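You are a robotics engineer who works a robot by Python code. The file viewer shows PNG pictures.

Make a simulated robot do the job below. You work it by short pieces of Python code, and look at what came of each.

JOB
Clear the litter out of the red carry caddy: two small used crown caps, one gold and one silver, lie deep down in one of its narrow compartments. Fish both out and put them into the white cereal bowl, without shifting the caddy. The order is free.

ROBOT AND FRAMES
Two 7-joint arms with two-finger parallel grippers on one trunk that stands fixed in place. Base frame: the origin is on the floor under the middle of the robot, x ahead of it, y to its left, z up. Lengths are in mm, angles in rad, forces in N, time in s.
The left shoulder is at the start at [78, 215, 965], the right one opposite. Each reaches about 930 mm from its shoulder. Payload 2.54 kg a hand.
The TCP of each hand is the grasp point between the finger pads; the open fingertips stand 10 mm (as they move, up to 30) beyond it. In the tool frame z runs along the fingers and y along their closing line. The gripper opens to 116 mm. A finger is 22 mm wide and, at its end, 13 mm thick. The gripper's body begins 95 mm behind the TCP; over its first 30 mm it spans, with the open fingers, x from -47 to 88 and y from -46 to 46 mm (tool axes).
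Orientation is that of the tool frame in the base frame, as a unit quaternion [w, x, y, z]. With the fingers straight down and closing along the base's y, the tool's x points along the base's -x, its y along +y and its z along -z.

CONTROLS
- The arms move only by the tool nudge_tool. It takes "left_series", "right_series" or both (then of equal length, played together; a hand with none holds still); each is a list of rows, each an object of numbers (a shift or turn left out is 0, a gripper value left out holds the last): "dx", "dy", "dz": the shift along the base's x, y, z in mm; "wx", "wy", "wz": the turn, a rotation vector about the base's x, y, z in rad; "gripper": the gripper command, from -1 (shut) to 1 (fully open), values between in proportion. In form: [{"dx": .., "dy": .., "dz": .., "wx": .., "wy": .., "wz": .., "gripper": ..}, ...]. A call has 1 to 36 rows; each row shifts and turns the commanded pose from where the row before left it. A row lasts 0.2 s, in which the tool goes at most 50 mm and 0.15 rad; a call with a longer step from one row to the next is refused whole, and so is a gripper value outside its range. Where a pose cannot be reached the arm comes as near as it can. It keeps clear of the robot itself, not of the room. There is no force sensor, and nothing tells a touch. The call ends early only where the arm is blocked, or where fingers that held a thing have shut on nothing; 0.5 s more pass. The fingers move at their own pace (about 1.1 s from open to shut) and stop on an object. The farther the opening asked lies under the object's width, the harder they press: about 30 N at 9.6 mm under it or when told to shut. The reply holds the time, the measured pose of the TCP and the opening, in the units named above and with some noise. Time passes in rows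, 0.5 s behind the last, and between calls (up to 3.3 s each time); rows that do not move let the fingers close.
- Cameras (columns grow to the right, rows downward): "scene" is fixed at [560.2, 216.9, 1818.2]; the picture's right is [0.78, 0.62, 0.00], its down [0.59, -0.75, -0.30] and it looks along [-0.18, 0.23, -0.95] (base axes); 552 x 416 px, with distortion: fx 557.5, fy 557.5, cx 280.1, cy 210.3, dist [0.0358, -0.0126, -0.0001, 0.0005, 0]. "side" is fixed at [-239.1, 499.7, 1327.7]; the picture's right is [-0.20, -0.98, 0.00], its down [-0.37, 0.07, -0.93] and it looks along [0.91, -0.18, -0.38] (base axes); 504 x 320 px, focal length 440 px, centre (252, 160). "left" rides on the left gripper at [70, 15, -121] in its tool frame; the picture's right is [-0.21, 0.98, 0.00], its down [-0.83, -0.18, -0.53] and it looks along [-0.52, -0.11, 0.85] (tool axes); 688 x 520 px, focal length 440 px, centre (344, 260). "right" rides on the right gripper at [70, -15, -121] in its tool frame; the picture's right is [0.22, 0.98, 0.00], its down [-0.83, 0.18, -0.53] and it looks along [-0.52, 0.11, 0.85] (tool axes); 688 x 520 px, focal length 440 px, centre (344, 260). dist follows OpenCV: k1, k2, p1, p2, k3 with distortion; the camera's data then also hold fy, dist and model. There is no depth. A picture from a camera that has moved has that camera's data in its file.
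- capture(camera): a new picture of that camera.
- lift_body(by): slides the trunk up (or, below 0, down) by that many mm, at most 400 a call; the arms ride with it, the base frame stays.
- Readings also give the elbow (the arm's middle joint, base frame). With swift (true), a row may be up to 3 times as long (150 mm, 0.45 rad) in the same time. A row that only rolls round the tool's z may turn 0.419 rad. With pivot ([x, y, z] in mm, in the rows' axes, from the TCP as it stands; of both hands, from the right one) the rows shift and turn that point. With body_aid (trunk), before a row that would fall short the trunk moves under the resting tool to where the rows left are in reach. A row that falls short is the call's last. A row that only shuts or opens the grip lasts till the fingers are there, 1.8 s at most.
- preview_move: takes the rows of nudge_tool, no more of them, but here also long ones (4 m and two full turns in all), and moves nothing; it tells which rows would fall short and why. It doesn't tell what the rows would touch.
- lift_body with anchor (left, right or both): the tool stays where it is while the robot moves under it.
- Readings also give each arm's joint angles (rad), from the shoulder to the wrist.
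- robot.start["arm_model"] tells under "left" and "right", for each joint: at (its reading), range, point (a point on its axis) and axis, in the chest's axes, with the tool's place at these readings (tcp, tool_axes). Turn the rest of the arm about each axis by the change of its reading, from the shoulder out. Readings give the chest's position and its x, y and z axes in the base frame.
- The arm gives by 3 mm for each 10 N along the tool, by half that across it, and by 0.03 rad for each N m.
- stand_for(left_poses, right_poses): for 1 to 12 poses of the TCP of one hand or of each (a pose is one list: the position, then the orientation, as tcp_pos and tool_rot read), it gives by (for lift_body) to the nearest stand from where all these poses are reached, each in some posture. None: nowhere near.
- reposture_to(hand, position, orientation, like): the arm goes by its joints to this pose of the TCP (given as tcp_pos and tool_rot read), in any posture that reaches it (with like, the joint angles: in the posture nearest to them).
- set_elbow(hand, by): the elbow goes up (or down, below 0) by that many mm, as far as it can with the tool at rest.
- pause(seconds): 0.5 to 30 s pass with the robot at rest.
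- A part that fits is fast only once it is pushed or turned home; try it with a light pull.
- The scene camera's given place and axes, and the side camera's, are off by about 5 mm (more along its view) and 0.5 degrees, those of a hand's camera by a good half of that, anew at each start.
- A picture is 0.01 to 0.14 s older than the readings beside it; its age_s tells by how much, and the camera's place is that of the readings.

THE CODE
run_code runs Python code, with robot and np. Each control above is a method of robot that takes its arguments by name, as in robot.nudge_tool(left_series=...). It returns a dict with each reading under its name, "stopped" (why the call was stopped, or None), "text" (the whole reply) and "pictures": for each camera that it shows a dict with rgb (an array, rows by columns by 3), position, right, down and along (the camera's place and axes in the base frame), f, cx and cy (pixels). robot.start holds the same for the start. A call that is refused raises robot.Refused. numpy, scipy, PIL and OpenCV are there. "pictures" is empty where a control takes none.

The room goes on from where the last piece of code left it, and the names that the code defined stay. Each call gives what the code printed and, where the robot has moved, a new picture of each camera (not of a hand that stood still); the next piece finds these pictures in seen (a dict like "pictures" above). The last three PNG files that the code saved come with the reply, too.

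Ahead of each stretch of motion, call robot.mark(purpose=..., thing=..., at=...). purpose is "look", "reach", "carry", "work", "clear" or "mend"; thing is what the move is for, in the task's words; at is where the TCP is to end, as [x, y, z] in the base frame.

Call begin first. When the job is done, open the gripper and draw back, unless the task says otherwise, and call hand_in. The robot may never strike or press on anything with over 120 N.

Request:
begin()

```text
The code runs in /workdir/runs/start0.
clock: 0.0
left_tcp_pos: [370.7, 437.7, 1184.0]
left_tool_rot: [0.001, -0.001, 1.0, 0.0]
left_width: 116.0
left_joint angles: [0.089, 2.56, 0.147, 1.244, 2.519, -2.011, -0.068]
left_elbow: [72.8, 405.4, 1259.6]
right_tcp_pos: [400.1, 77.2, 1108.6]
right_tool_rot: [0.0, 0.0, 1.0, 0.001]
right_width: 116.0
right_joint angles: [2.327, 0.089, -1.407, 1.283, 2.278, -1.944, 1.396]
right_elbow: [329.0, -227.4, 1207.7]
trunk travel left (down, up): [-202.0, 87.0]
chest position: [48.6, 0.6, 965.3]
chest axes: [[1.0, 0.0, 0.0], [0.0, 1.0, 0.0], [0.0, 0.0, 1.0]]
at 0 s; pictures: scene, right, left, side
```

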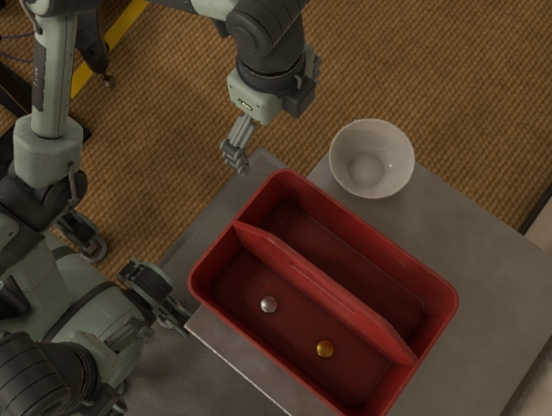

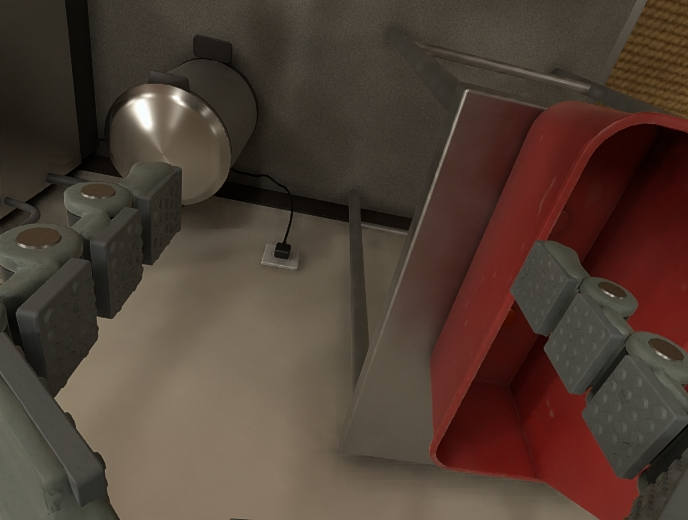

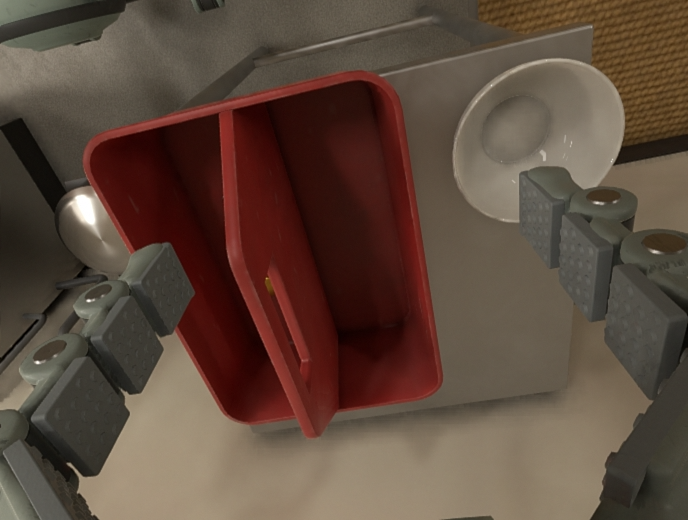

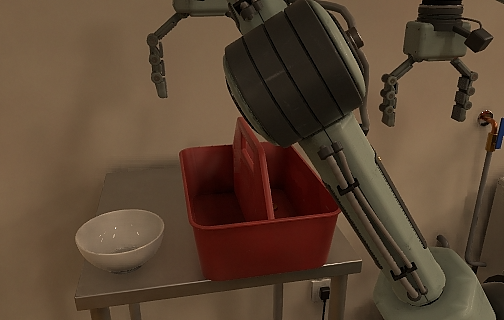

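```python
from PIL import Image
import cv2, json
S=robot.start
print(S.keys())
print(S['text'])
for k,p in S['pictures'].items():
    print(k,{a:b for a,b in p.items() if a!='rgb'})
    im=Image.fromarray(p['rgb']); im.save(f'{k}0.png')
print(S['arm_model'])
def big(p,name,s=3,box=None,g=1.0):
    a=p['rgb'] if isinstance(p,dict) else p
    a=(255*(a/255.)**g).astype(np.uint8)
    im=Image.fromarray(a)
    if box: im=im.crop(box)
    im=im.resize((int(im.width*s),int(im.height*s)),Image.BICUBIC); im.save(name)
big(S['pictures']['scene'],'a.png',3,(150,100,500,416),0.7)
big(S['pictures']['left'],'b.png',2,None,0.7)
big(S['pictures']['side'],'c.png',3,None,0.7)
```

```text
dict_keys(['stopped', 'text', 'clock', 'left_tcp_pos', 'left_tool_rot', 'left_width', 'left_joint angles', 'left_elbow', 'right_tcp_pos', 'right_tool_rot', 'right_width', 'right_joint angles', 'right_elbow', 'trunk travel left (down, up)', 'chest position', 'chest axes', 'pictures', 'arm_model'])
clock: 0.0
left_tcp_pos: [370.7, 437.7, 1184.0]
left_tool_rot: [0.001, -0.001, 1.0, 0.0]
left_width: 116.0
left_joint angles: [0.089, 2.56, 0.147, 1.244, 2.519, -2.011, -0.068]
left_elbow: [72.8, 405.4, 1259.6]
right_tcp_pos: [400.1, 77.2, 1108.6]
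right_tool_rot: [0.0, 0.0, 1.0, 0.001]
right_width: 116.0
right_joint angles: [2.327, 0.089, -1.407, 1.283, 2.278, -1.944, 1.396]
right_elbow: [329.0, -227.4, 1207.7]
trunk travel left (down, up): [-202.0, 87.0]
chest position: [48.6, 0.6, 965.3]
chest axes: [[1.0, 0.0, 0.0], [0.0, 1.0, 0.0], [0.0, 0.0, 1.0]]
scene {'position': array([ 560.2,  216.9, 1818.2]), 'right': array([0.7849, 0.6196, 0.    ]), 'down': array([ 0.5917, -0.7496, -0.2965]), 'along': array([-0.1837,  0.2328, -0.955 ]), 'f': 557.5, 'cx': 280.1, 'cy': 210.3, 'fy': 557.5, 'dist': array([ 0.0358, -0.0126, -0.0001,  0.0005,  0.    ]), 'model': 'radial', 'age_s': 0.061}
right {'position': array([ 327.9,   60.6, 1230.9]), 'right': array([-0.2144,  0.9767,  0.0012]), 'down': array([0.8259, 0.1806, 0.5342]), 'along': array([ 0.5215,  0.1156, -0.8453]), 'f': 439.5, 'cx': 344.0, 'cy': 260.0, 'age_s': 0.021}
left {'position': array([ 301.5,  451.5, 1305.6]), 'right': array([2.133e-01, 9.770e-01, 8.000e-04]), 'down': array([ 0.8245, -0.1805,  0.5363]), 'along': array([ 0.524 , -0.1137, -0.8441]), 'f': 439.5, 'cx': 344.0, 'cy': 260.0, 'age_s': 0.031}
side {'position': array([-239.1,  499.7, 1327.7]), 'right': array([-0.1991, -0.98  ,  0.    ]), 'down': array([-0.3692,  0.075 , -0.9263]), 'along': array([ 0.9078, -0.1844, -0.3768]), 'f': 439.6, 'cx': 252.0, 'cy': 160.0, 'age_s': 0.063}
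{'left': {'at': [0.08988, 2.56005, 0.14591, 1.24355, 2.51781, -2.0101, -0.06789], 'range': [[-1.15192, 2.96706], [-0.40143, 2.56563], [-2.56563, 2.56563], [0.03491, 2.51327], [-2.86234, 2.86234], [-2.00713, 2.00713], [-3.00197, 3.00197]], 'point': [[30.0, 150.6, 0.0], [30.0, 215.0, 0.0], [22.1, 272.7, 87.4], [23.3, 404.8, 294.6], [113.8, 422.7, 355.8], [322.4, 436.9, 454.5], [322.5, 436.9, 399.5]], 'axis': [[0.0, -1.0, 0.0], [0.996, 0.0, 0.0897], [0.075, -0.5494, -0.8322], [0.1936, 0.8267, -0.5283], [-0.9022, -0.0615, -0.4269], [0.068, -0.9977, 0.0], [-0.0018, -0.0001, 1.0]], 'slides': [False, False, False, False, False, False, False], 'tcp': [322.8, 437.0, 219.5], 'tool_axes': [[-1.0, -0.0001, -0.0018], [-0.0001, 1.0, 0.0001], [0.0018, 0.0001, -1.0]]}, 'right': {'at': [2.3267, 0.08936, -1.40761, 1.28264, 2.27731, -1.94377, 1.39696], 'range': [[-1.15192, 2.96706], [-0.40143, 2.56563], [-2.56563, 2.56563], [0.03491, 2.51327], [-2.86234, 2.86234], [-2.00713, 2.00713], [-3.00197, 3.00197]], 'point': [[30.0, -150.6, 0.0], [30.0, -215.0, 0.0], [106.1, -224.4, 71.7], [282.7, -226.6, 242.7], [314.3, -134.1, 294.6], [351.5, 77.8, 379.1], [351.5, 77.9, 324.1]], 'axis': [[0.0, -1.0, 0.0], [0.686, 0.0, -0.7276], [0.7247, -0.0893, 0.6832], [-0.6874, -0.1618, 0.708], [0.1606, 0.9169, 0.3655], [0.985, -0.1725, 0.0], [0.0001, 0.0011, -1.0]], 'slides': [False, False, False, False, False, False, False], 'tcp': [351.5, 78.1, 144.1], 'tool_axes': [[-1.0, -0.0005, -0.0001], [-0.0005, 1.0, 0.0011], [0.0001, 0.0011, -1.0]]}}
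at 0 s; pictures: a.png, b.png, c.png
```

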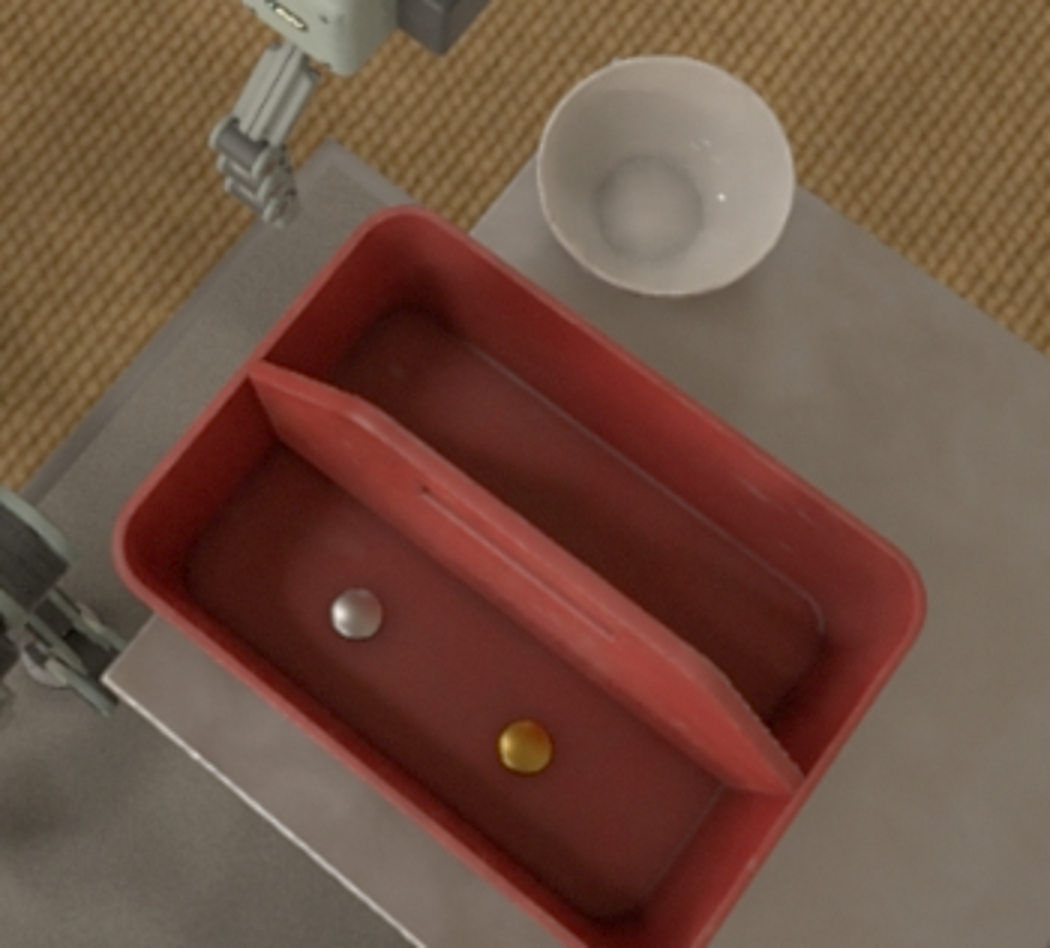

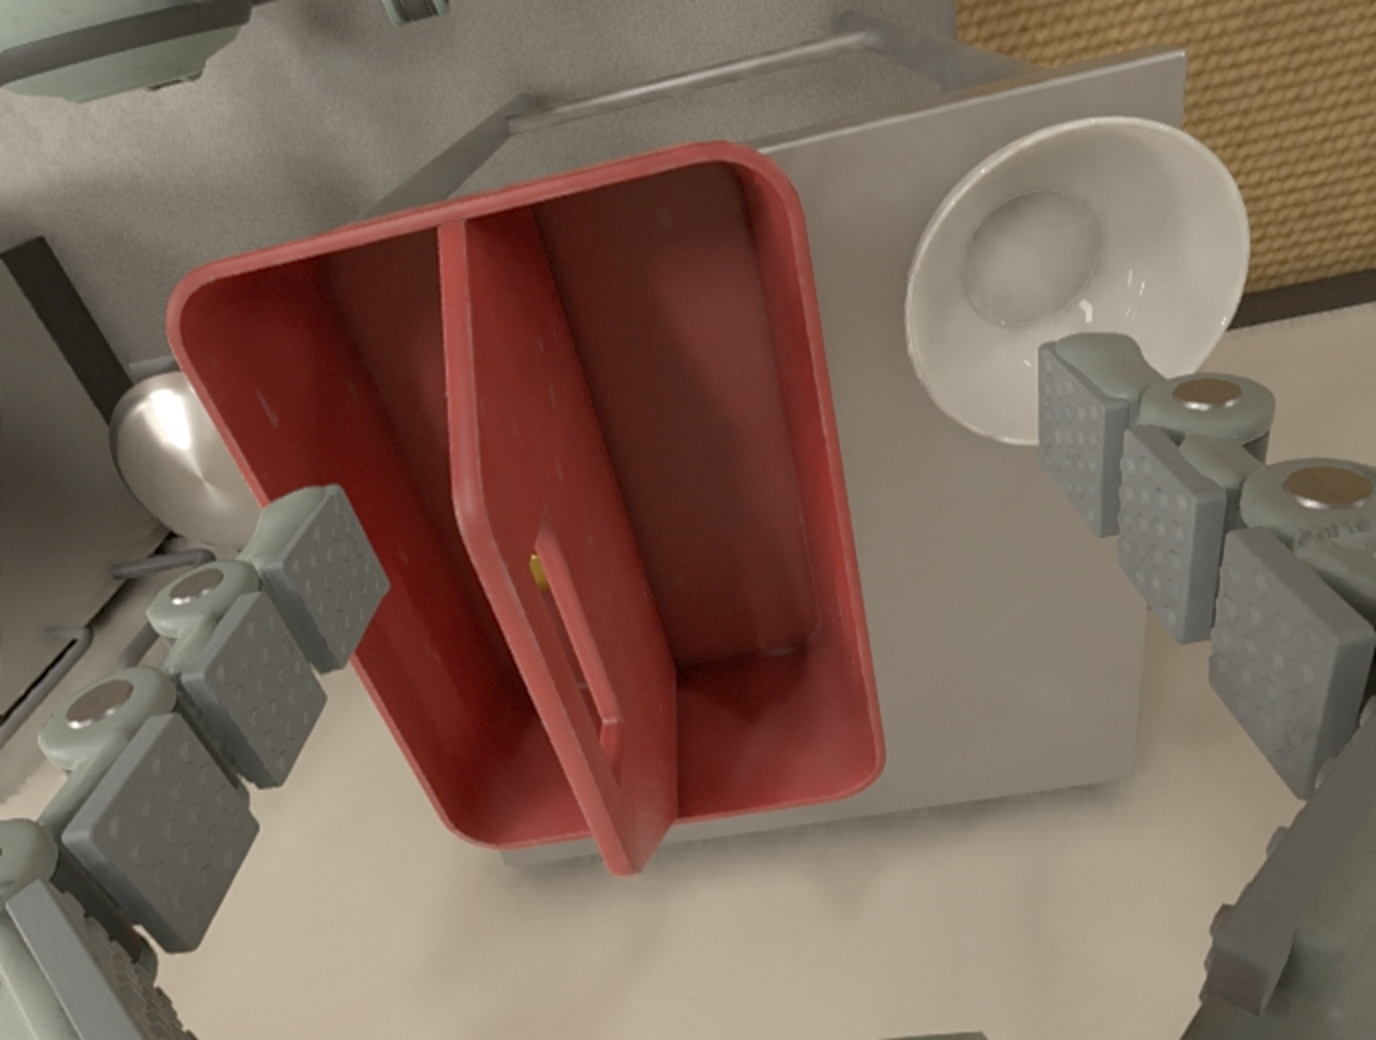

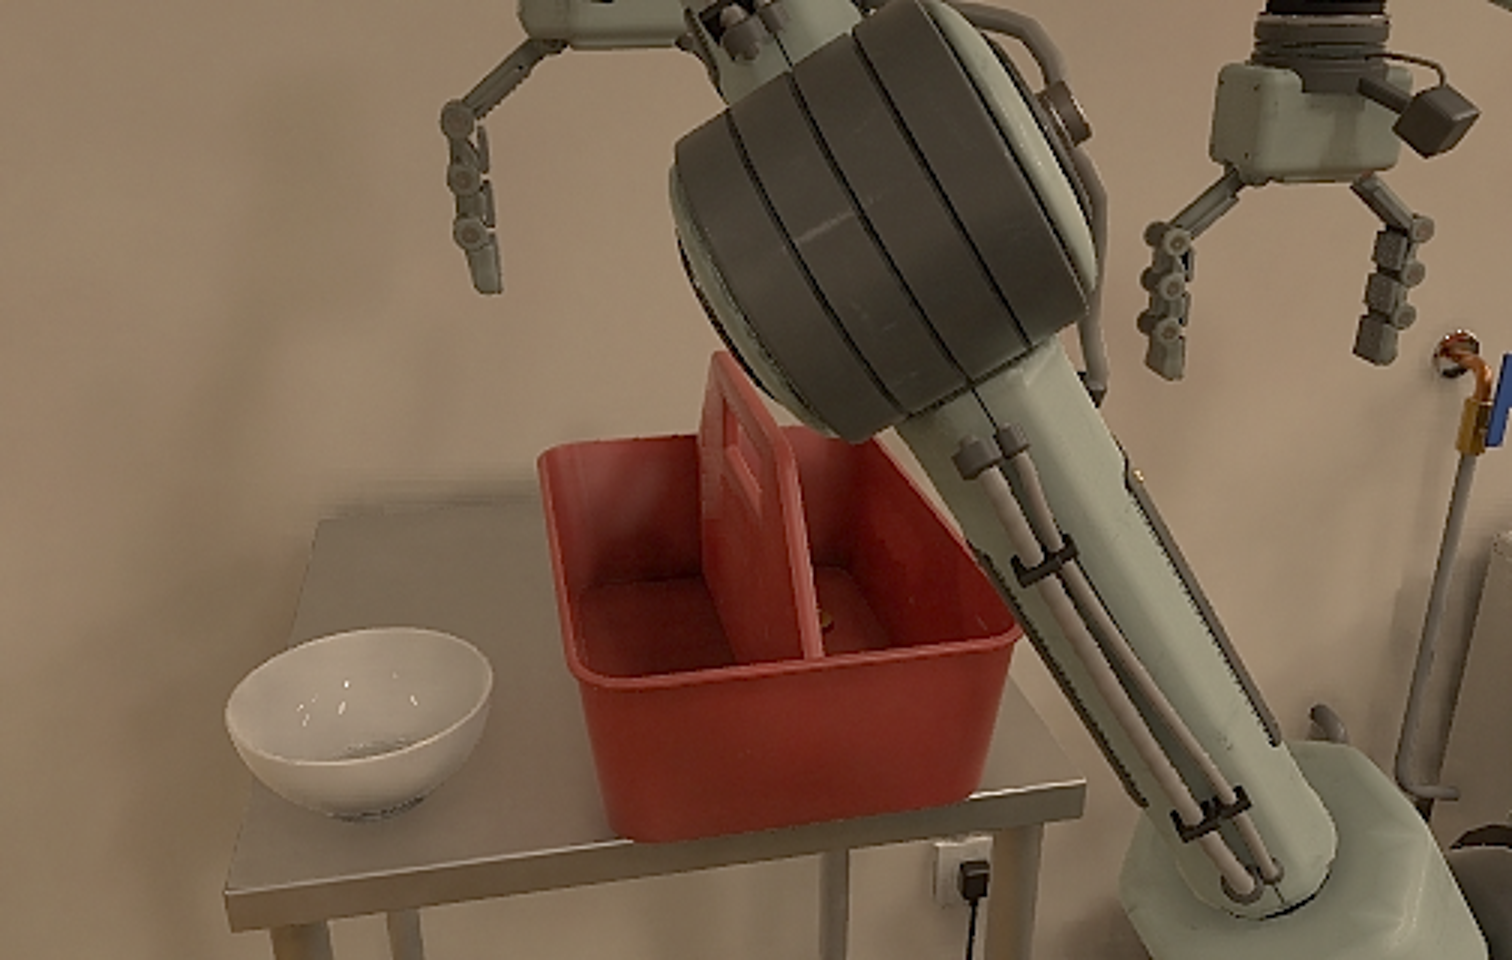

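```python
P0=S['pictures']
def ray(p,u,v):
    fy=p.get('fy',p['f'])
    if 'dist' in p:
        K=np.array([[p['f'],0,p['cx']],[0,fy,p['cy']],[0,0,1]])
        x,y=cv2.undistortPoints(np.array([[[u,v]]],float),K,np.array(p['dist'])).ravel()
    else: x,y=(u-p['cx'])/p['f'],(v-p['cy'])/fy
    d=x*np.array(p['right'])+y*np.array(p['down'])+np.array(p['along'])
    return np.array(p['position'],float),d/np.linalg.norm(d)
def proj(p,P):
    P=np.atleast_2d(np.array(P,float))-p['position']
    x=P@p['right']/(P@p['along']); y=P@p['down']/(P@p['along'])
    if 'dist' in p:
        k1,k2,p1,p2,k3=p['dist']; r2=x*x+y*y; f=1+k1*r2+k2*r2**2+k3*r2**3
        x,y=x*f+2*p1*x*y+p2*(r2+2*x*x), y*f+p1*(r2+2*y*y)+2*p2*x*y
    return np.c_[p['f']*x+p['cx'],p.get('fy',p['f'])*y+p['cy']]
def tri(*obs):
    A=np.zeros((3,3));b=np.zeros(3);R=[ray(*o) for o in obs]
    for o,d in R:
        M=np.eye(3)-np.outer(d,d);A+=M;b+=M@o
    X=np.linalg.solve(A,b)
    return X.round(1),[round(float(np.linalg.norm(np.cross(X-o,d))),1) for o,d in R]
def onz(p,u,v,z):
    o,d=ray(p,u,v); return (o+d*(z-o[2])/d[2]).round(1)
sc=lambda u,v:(P0['scene'],150+u/3-.5,100+v/3-.5)
le=lambda u,v:(P0['left'],u/2-.5,v/2-.5)
si=lambda u,v:(P0['side'],u/3-.5,v/3-.5)
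ri=lambda u,v:(P0['right'],u,v)
print('table corner right near',tri(sc(103,679),si(1085,781),ri(466,90)))
print('table corner left near',tri(le(1184,52),si(226,893)))
print('table far left',tri(le(1136,776),si(320,520)))
print('gold',tri(sc(525,746),le(538,572),si(822,620)))
print('div near end rim',tri(sc(255,369),le(452,222),si(814,656)))
print('div top near',tri(sc(352,403),le(470,520),si(785,455)))
print('div top far',tri(sc(715,675),le(625,872),si(722,353)))
print('bowl',tri(sc(666,176),si(360,695)))
big(P0['right'],'a.png',2,None,0.7)
big(P0['side'],'b.png',6,(370,0,504,140),0.7)
big(P0['scene'],'c.png',3,(0,0,400,416),0.7)
```

```text
table corner right near (array([376. , 178.8, 860.7]), [10.9, 5.1, 6.8])
table corner left near (array([383.5, 666. , 852.4]), [0.7, 0.7])
table far left (array([855.2, 661.8, 868.7]), [0.3, 0.3])
gold (array([580.8, 296.8, 878.6]), [9.0, 2.2, 11.0])
div near end rim (array([356.7, 354. , 981.9]), [7.0, 3.8, 6.4])
div top near (array([ 425.4,  354.7, 1071.8]), [6.1, 5.4, 7.1])
div top far (array([ 622.3,  355.7, 1067.8]), [8.6, 3.4, 6.0])
bowl (array([453.9, 598.7, 928.2]), [5.6, 5.6])
at 0 s; pictures: a.png, b.png, c.png
```

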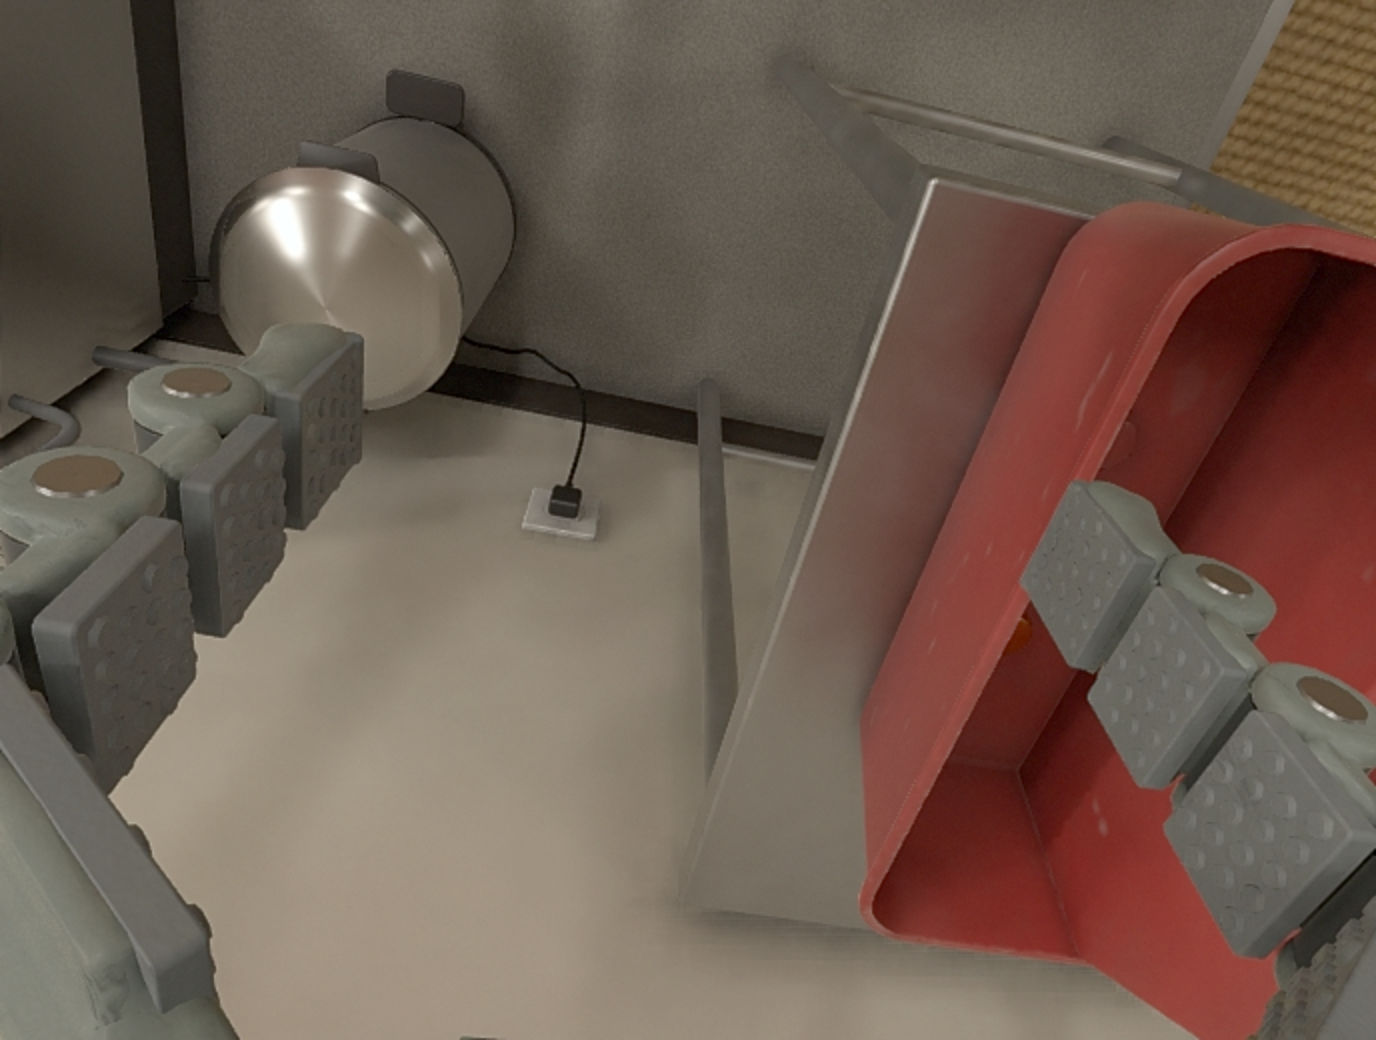

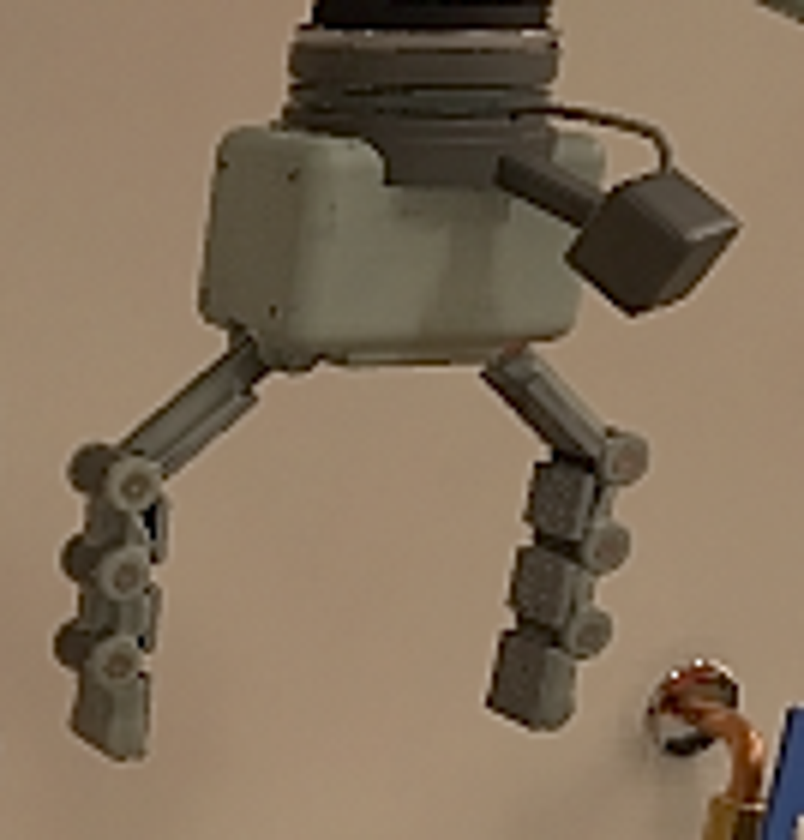

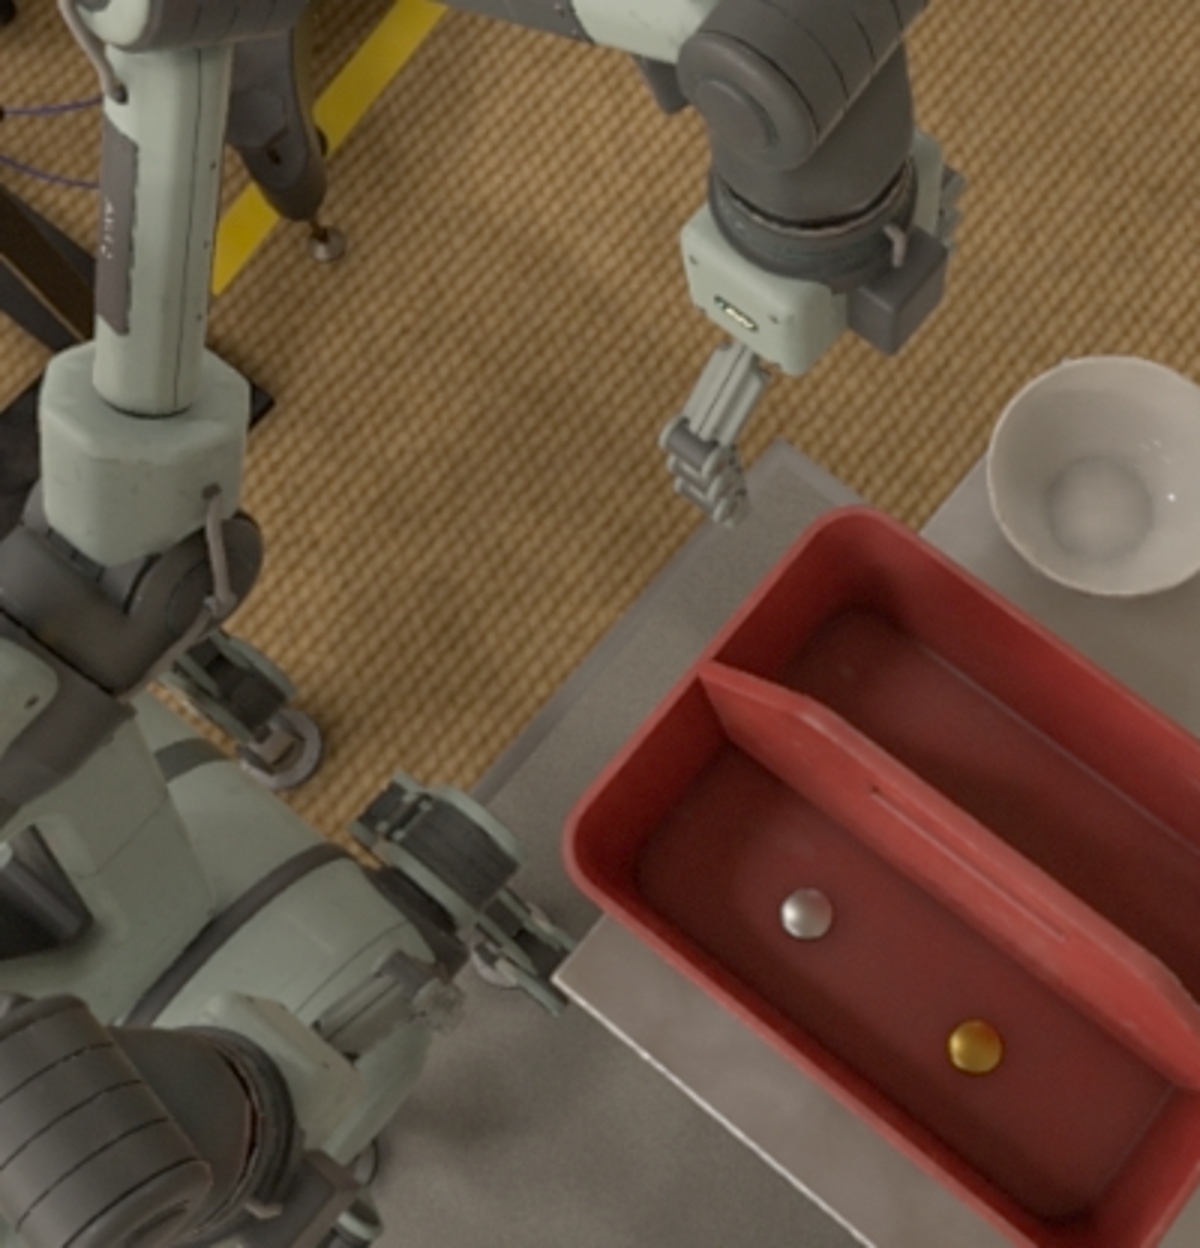

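```python
def avg(cam,n=6):
    ps=[robot.capture(camera=cam)['pictures'][cam] for i in range(n)]
    p=dict(ps[-1]); p['rgb']=np.mean([q['rgb'] for q in ps],0)
    for k in ['position','right','down','along']: p[k]=np.mean([q[k] for q in ps],0)
    return p
A0={c:avg(c) for c in ['scene','side','left','right']}
for c in A0: print(c,A0[c]['position'],A0[c]['along'])
def grid(p,name,box,s,g=0.6,step=10,pts=None,lines=None):
    a=(255*(np.clip(p['rgb'],0,255)/255.)**g).astype(np.uint8)
    im=np.array(Image.fromarray(a).crop(box).resize(((box[2]-box[0])*s,(box[3]-box[1])*s),Image.BICUBIC))
    T=lambda u,v:(int(round((u-box[0]+.5)*s)),int(round((v-box[1]+.5)*s)))
    for u in range(-(-box[0]//step)*step,box[2],step):
        x=T(u,0)[0]; cv2.line(im,(x,0),(x,8),(255,255,0),1); cv2.putText(im,str(u),(x-12,20),0,.4,(255,255,0),1)
    for v in range(-(-box[1]//step)*step,box[3],step):
        y=T(0,v)[1]; cv2.line(im,(0,y),(8,y),(255,255,0),1); cv2.putText(im,str(v),(10,y+4),0,.4,(255,255,0),1)
    if pts is not None:
        for q in proj(p,pts): cv2.circle(im,T(*q),3,(0,255,255),1)
    if lines is not None:
        for L in lines:
            q=proj(p,L); cv2.polylines(im,[np.array([T(*a) for a in q],np.int32)],False,(0,255,255),1,cv2.LINE_AA)
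    Image.fromarray(im).save(name)
grid(A0['scene'],'a.png',(180,160,470,416),4)
grid(A0['side'],'b.png',(170,105,370,300),6)
grid(A0['scene'],'c.png',(200,0,340,190),6)
```

```text
scene [ 560.2  216.9 1818.2] [-0.1837  0.2328 -0.955 ]
side [-239.1  499.7 1327.7] [ 0.9078 -0.1844 -0.3768]
left [ 301.5  451.5 1305.6] [ 0.524  -0.1137 -0.8441]
right [ 327.9   60.6 1230.9] [ 0.5215  0.1156 -0.8453]
at 0 s; pictures: a.png, b.png, c.png
```

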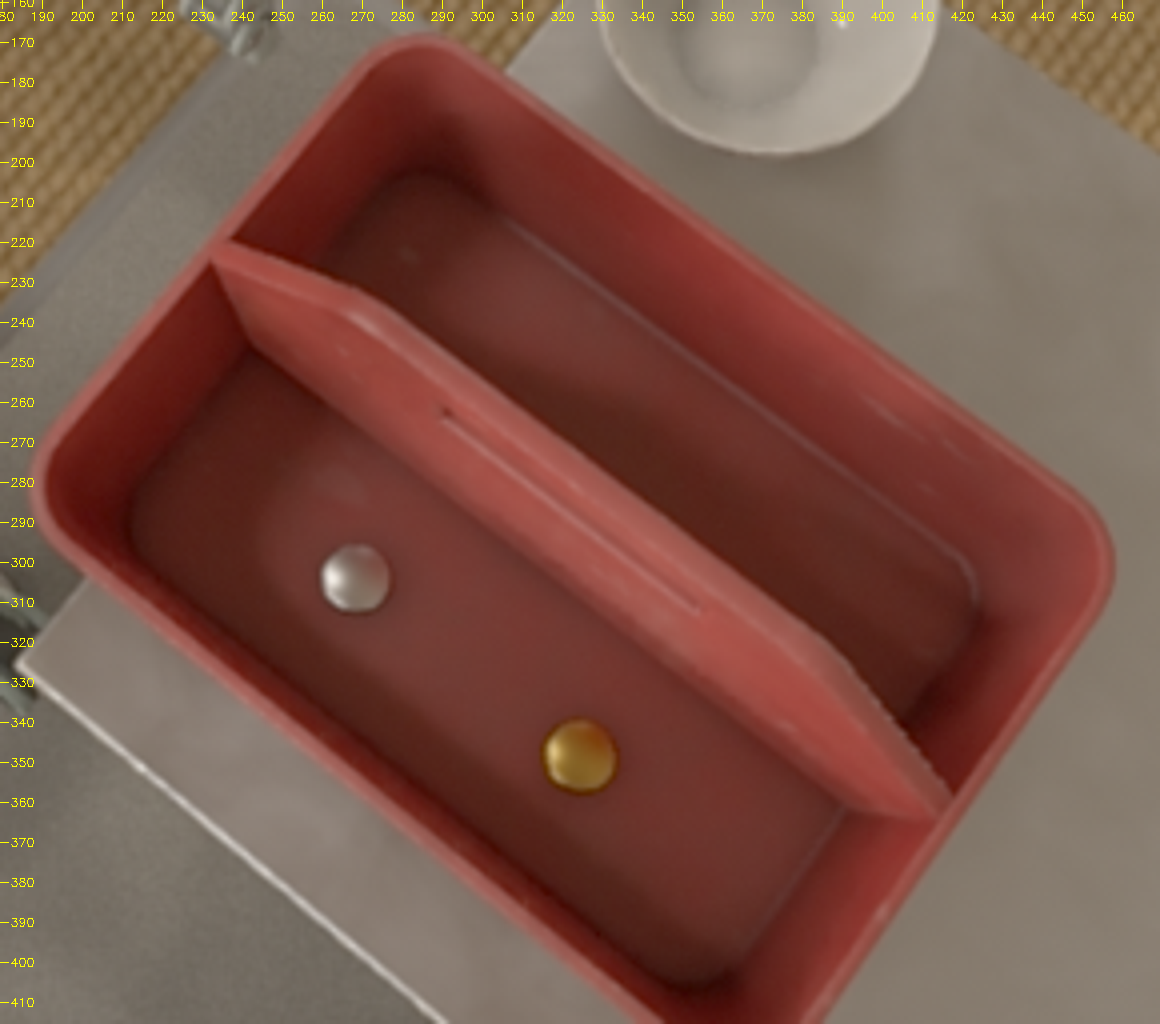

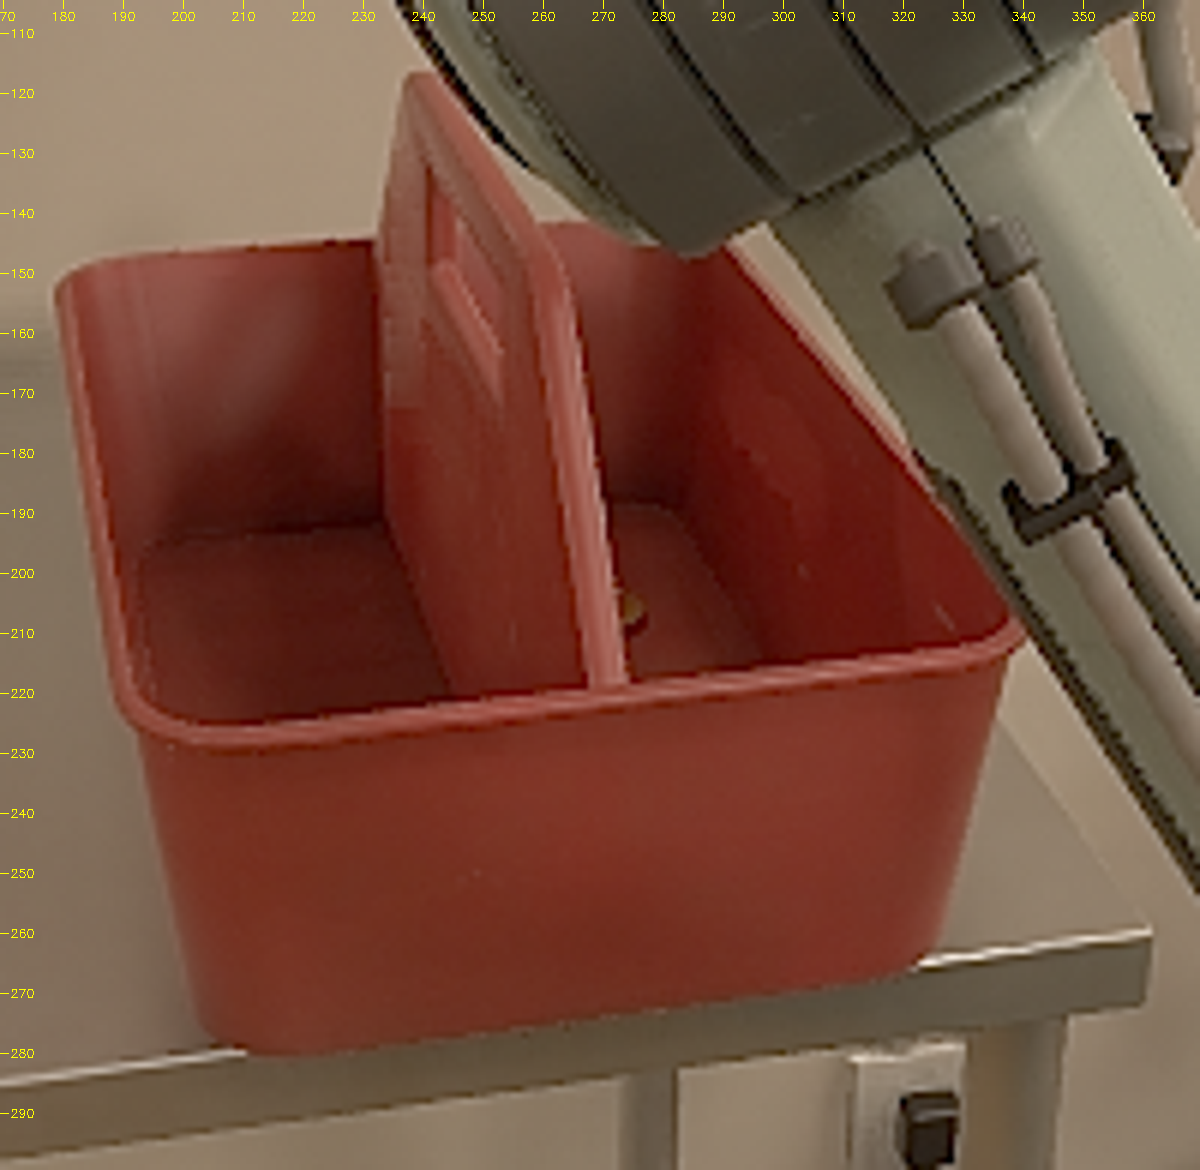

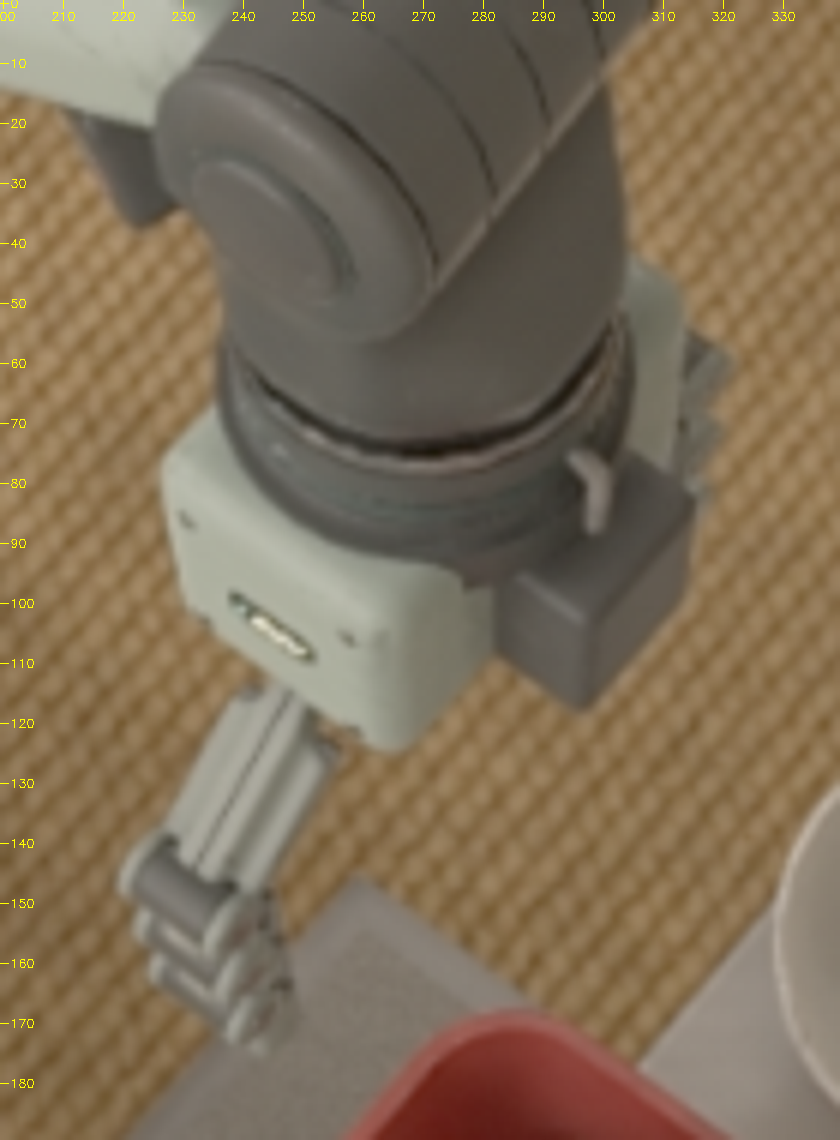

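```python
grid(A0['left'],'a.png',(70,20,630,450),3,step=20)
grid(A0['right'],'b.png',(330,70,688,520),3,step=20)
grid(A0['side'],'c.png',(60,150,220,320),6)
```

```text
at 0 s; pictures: a.png, b.png, c.png
```

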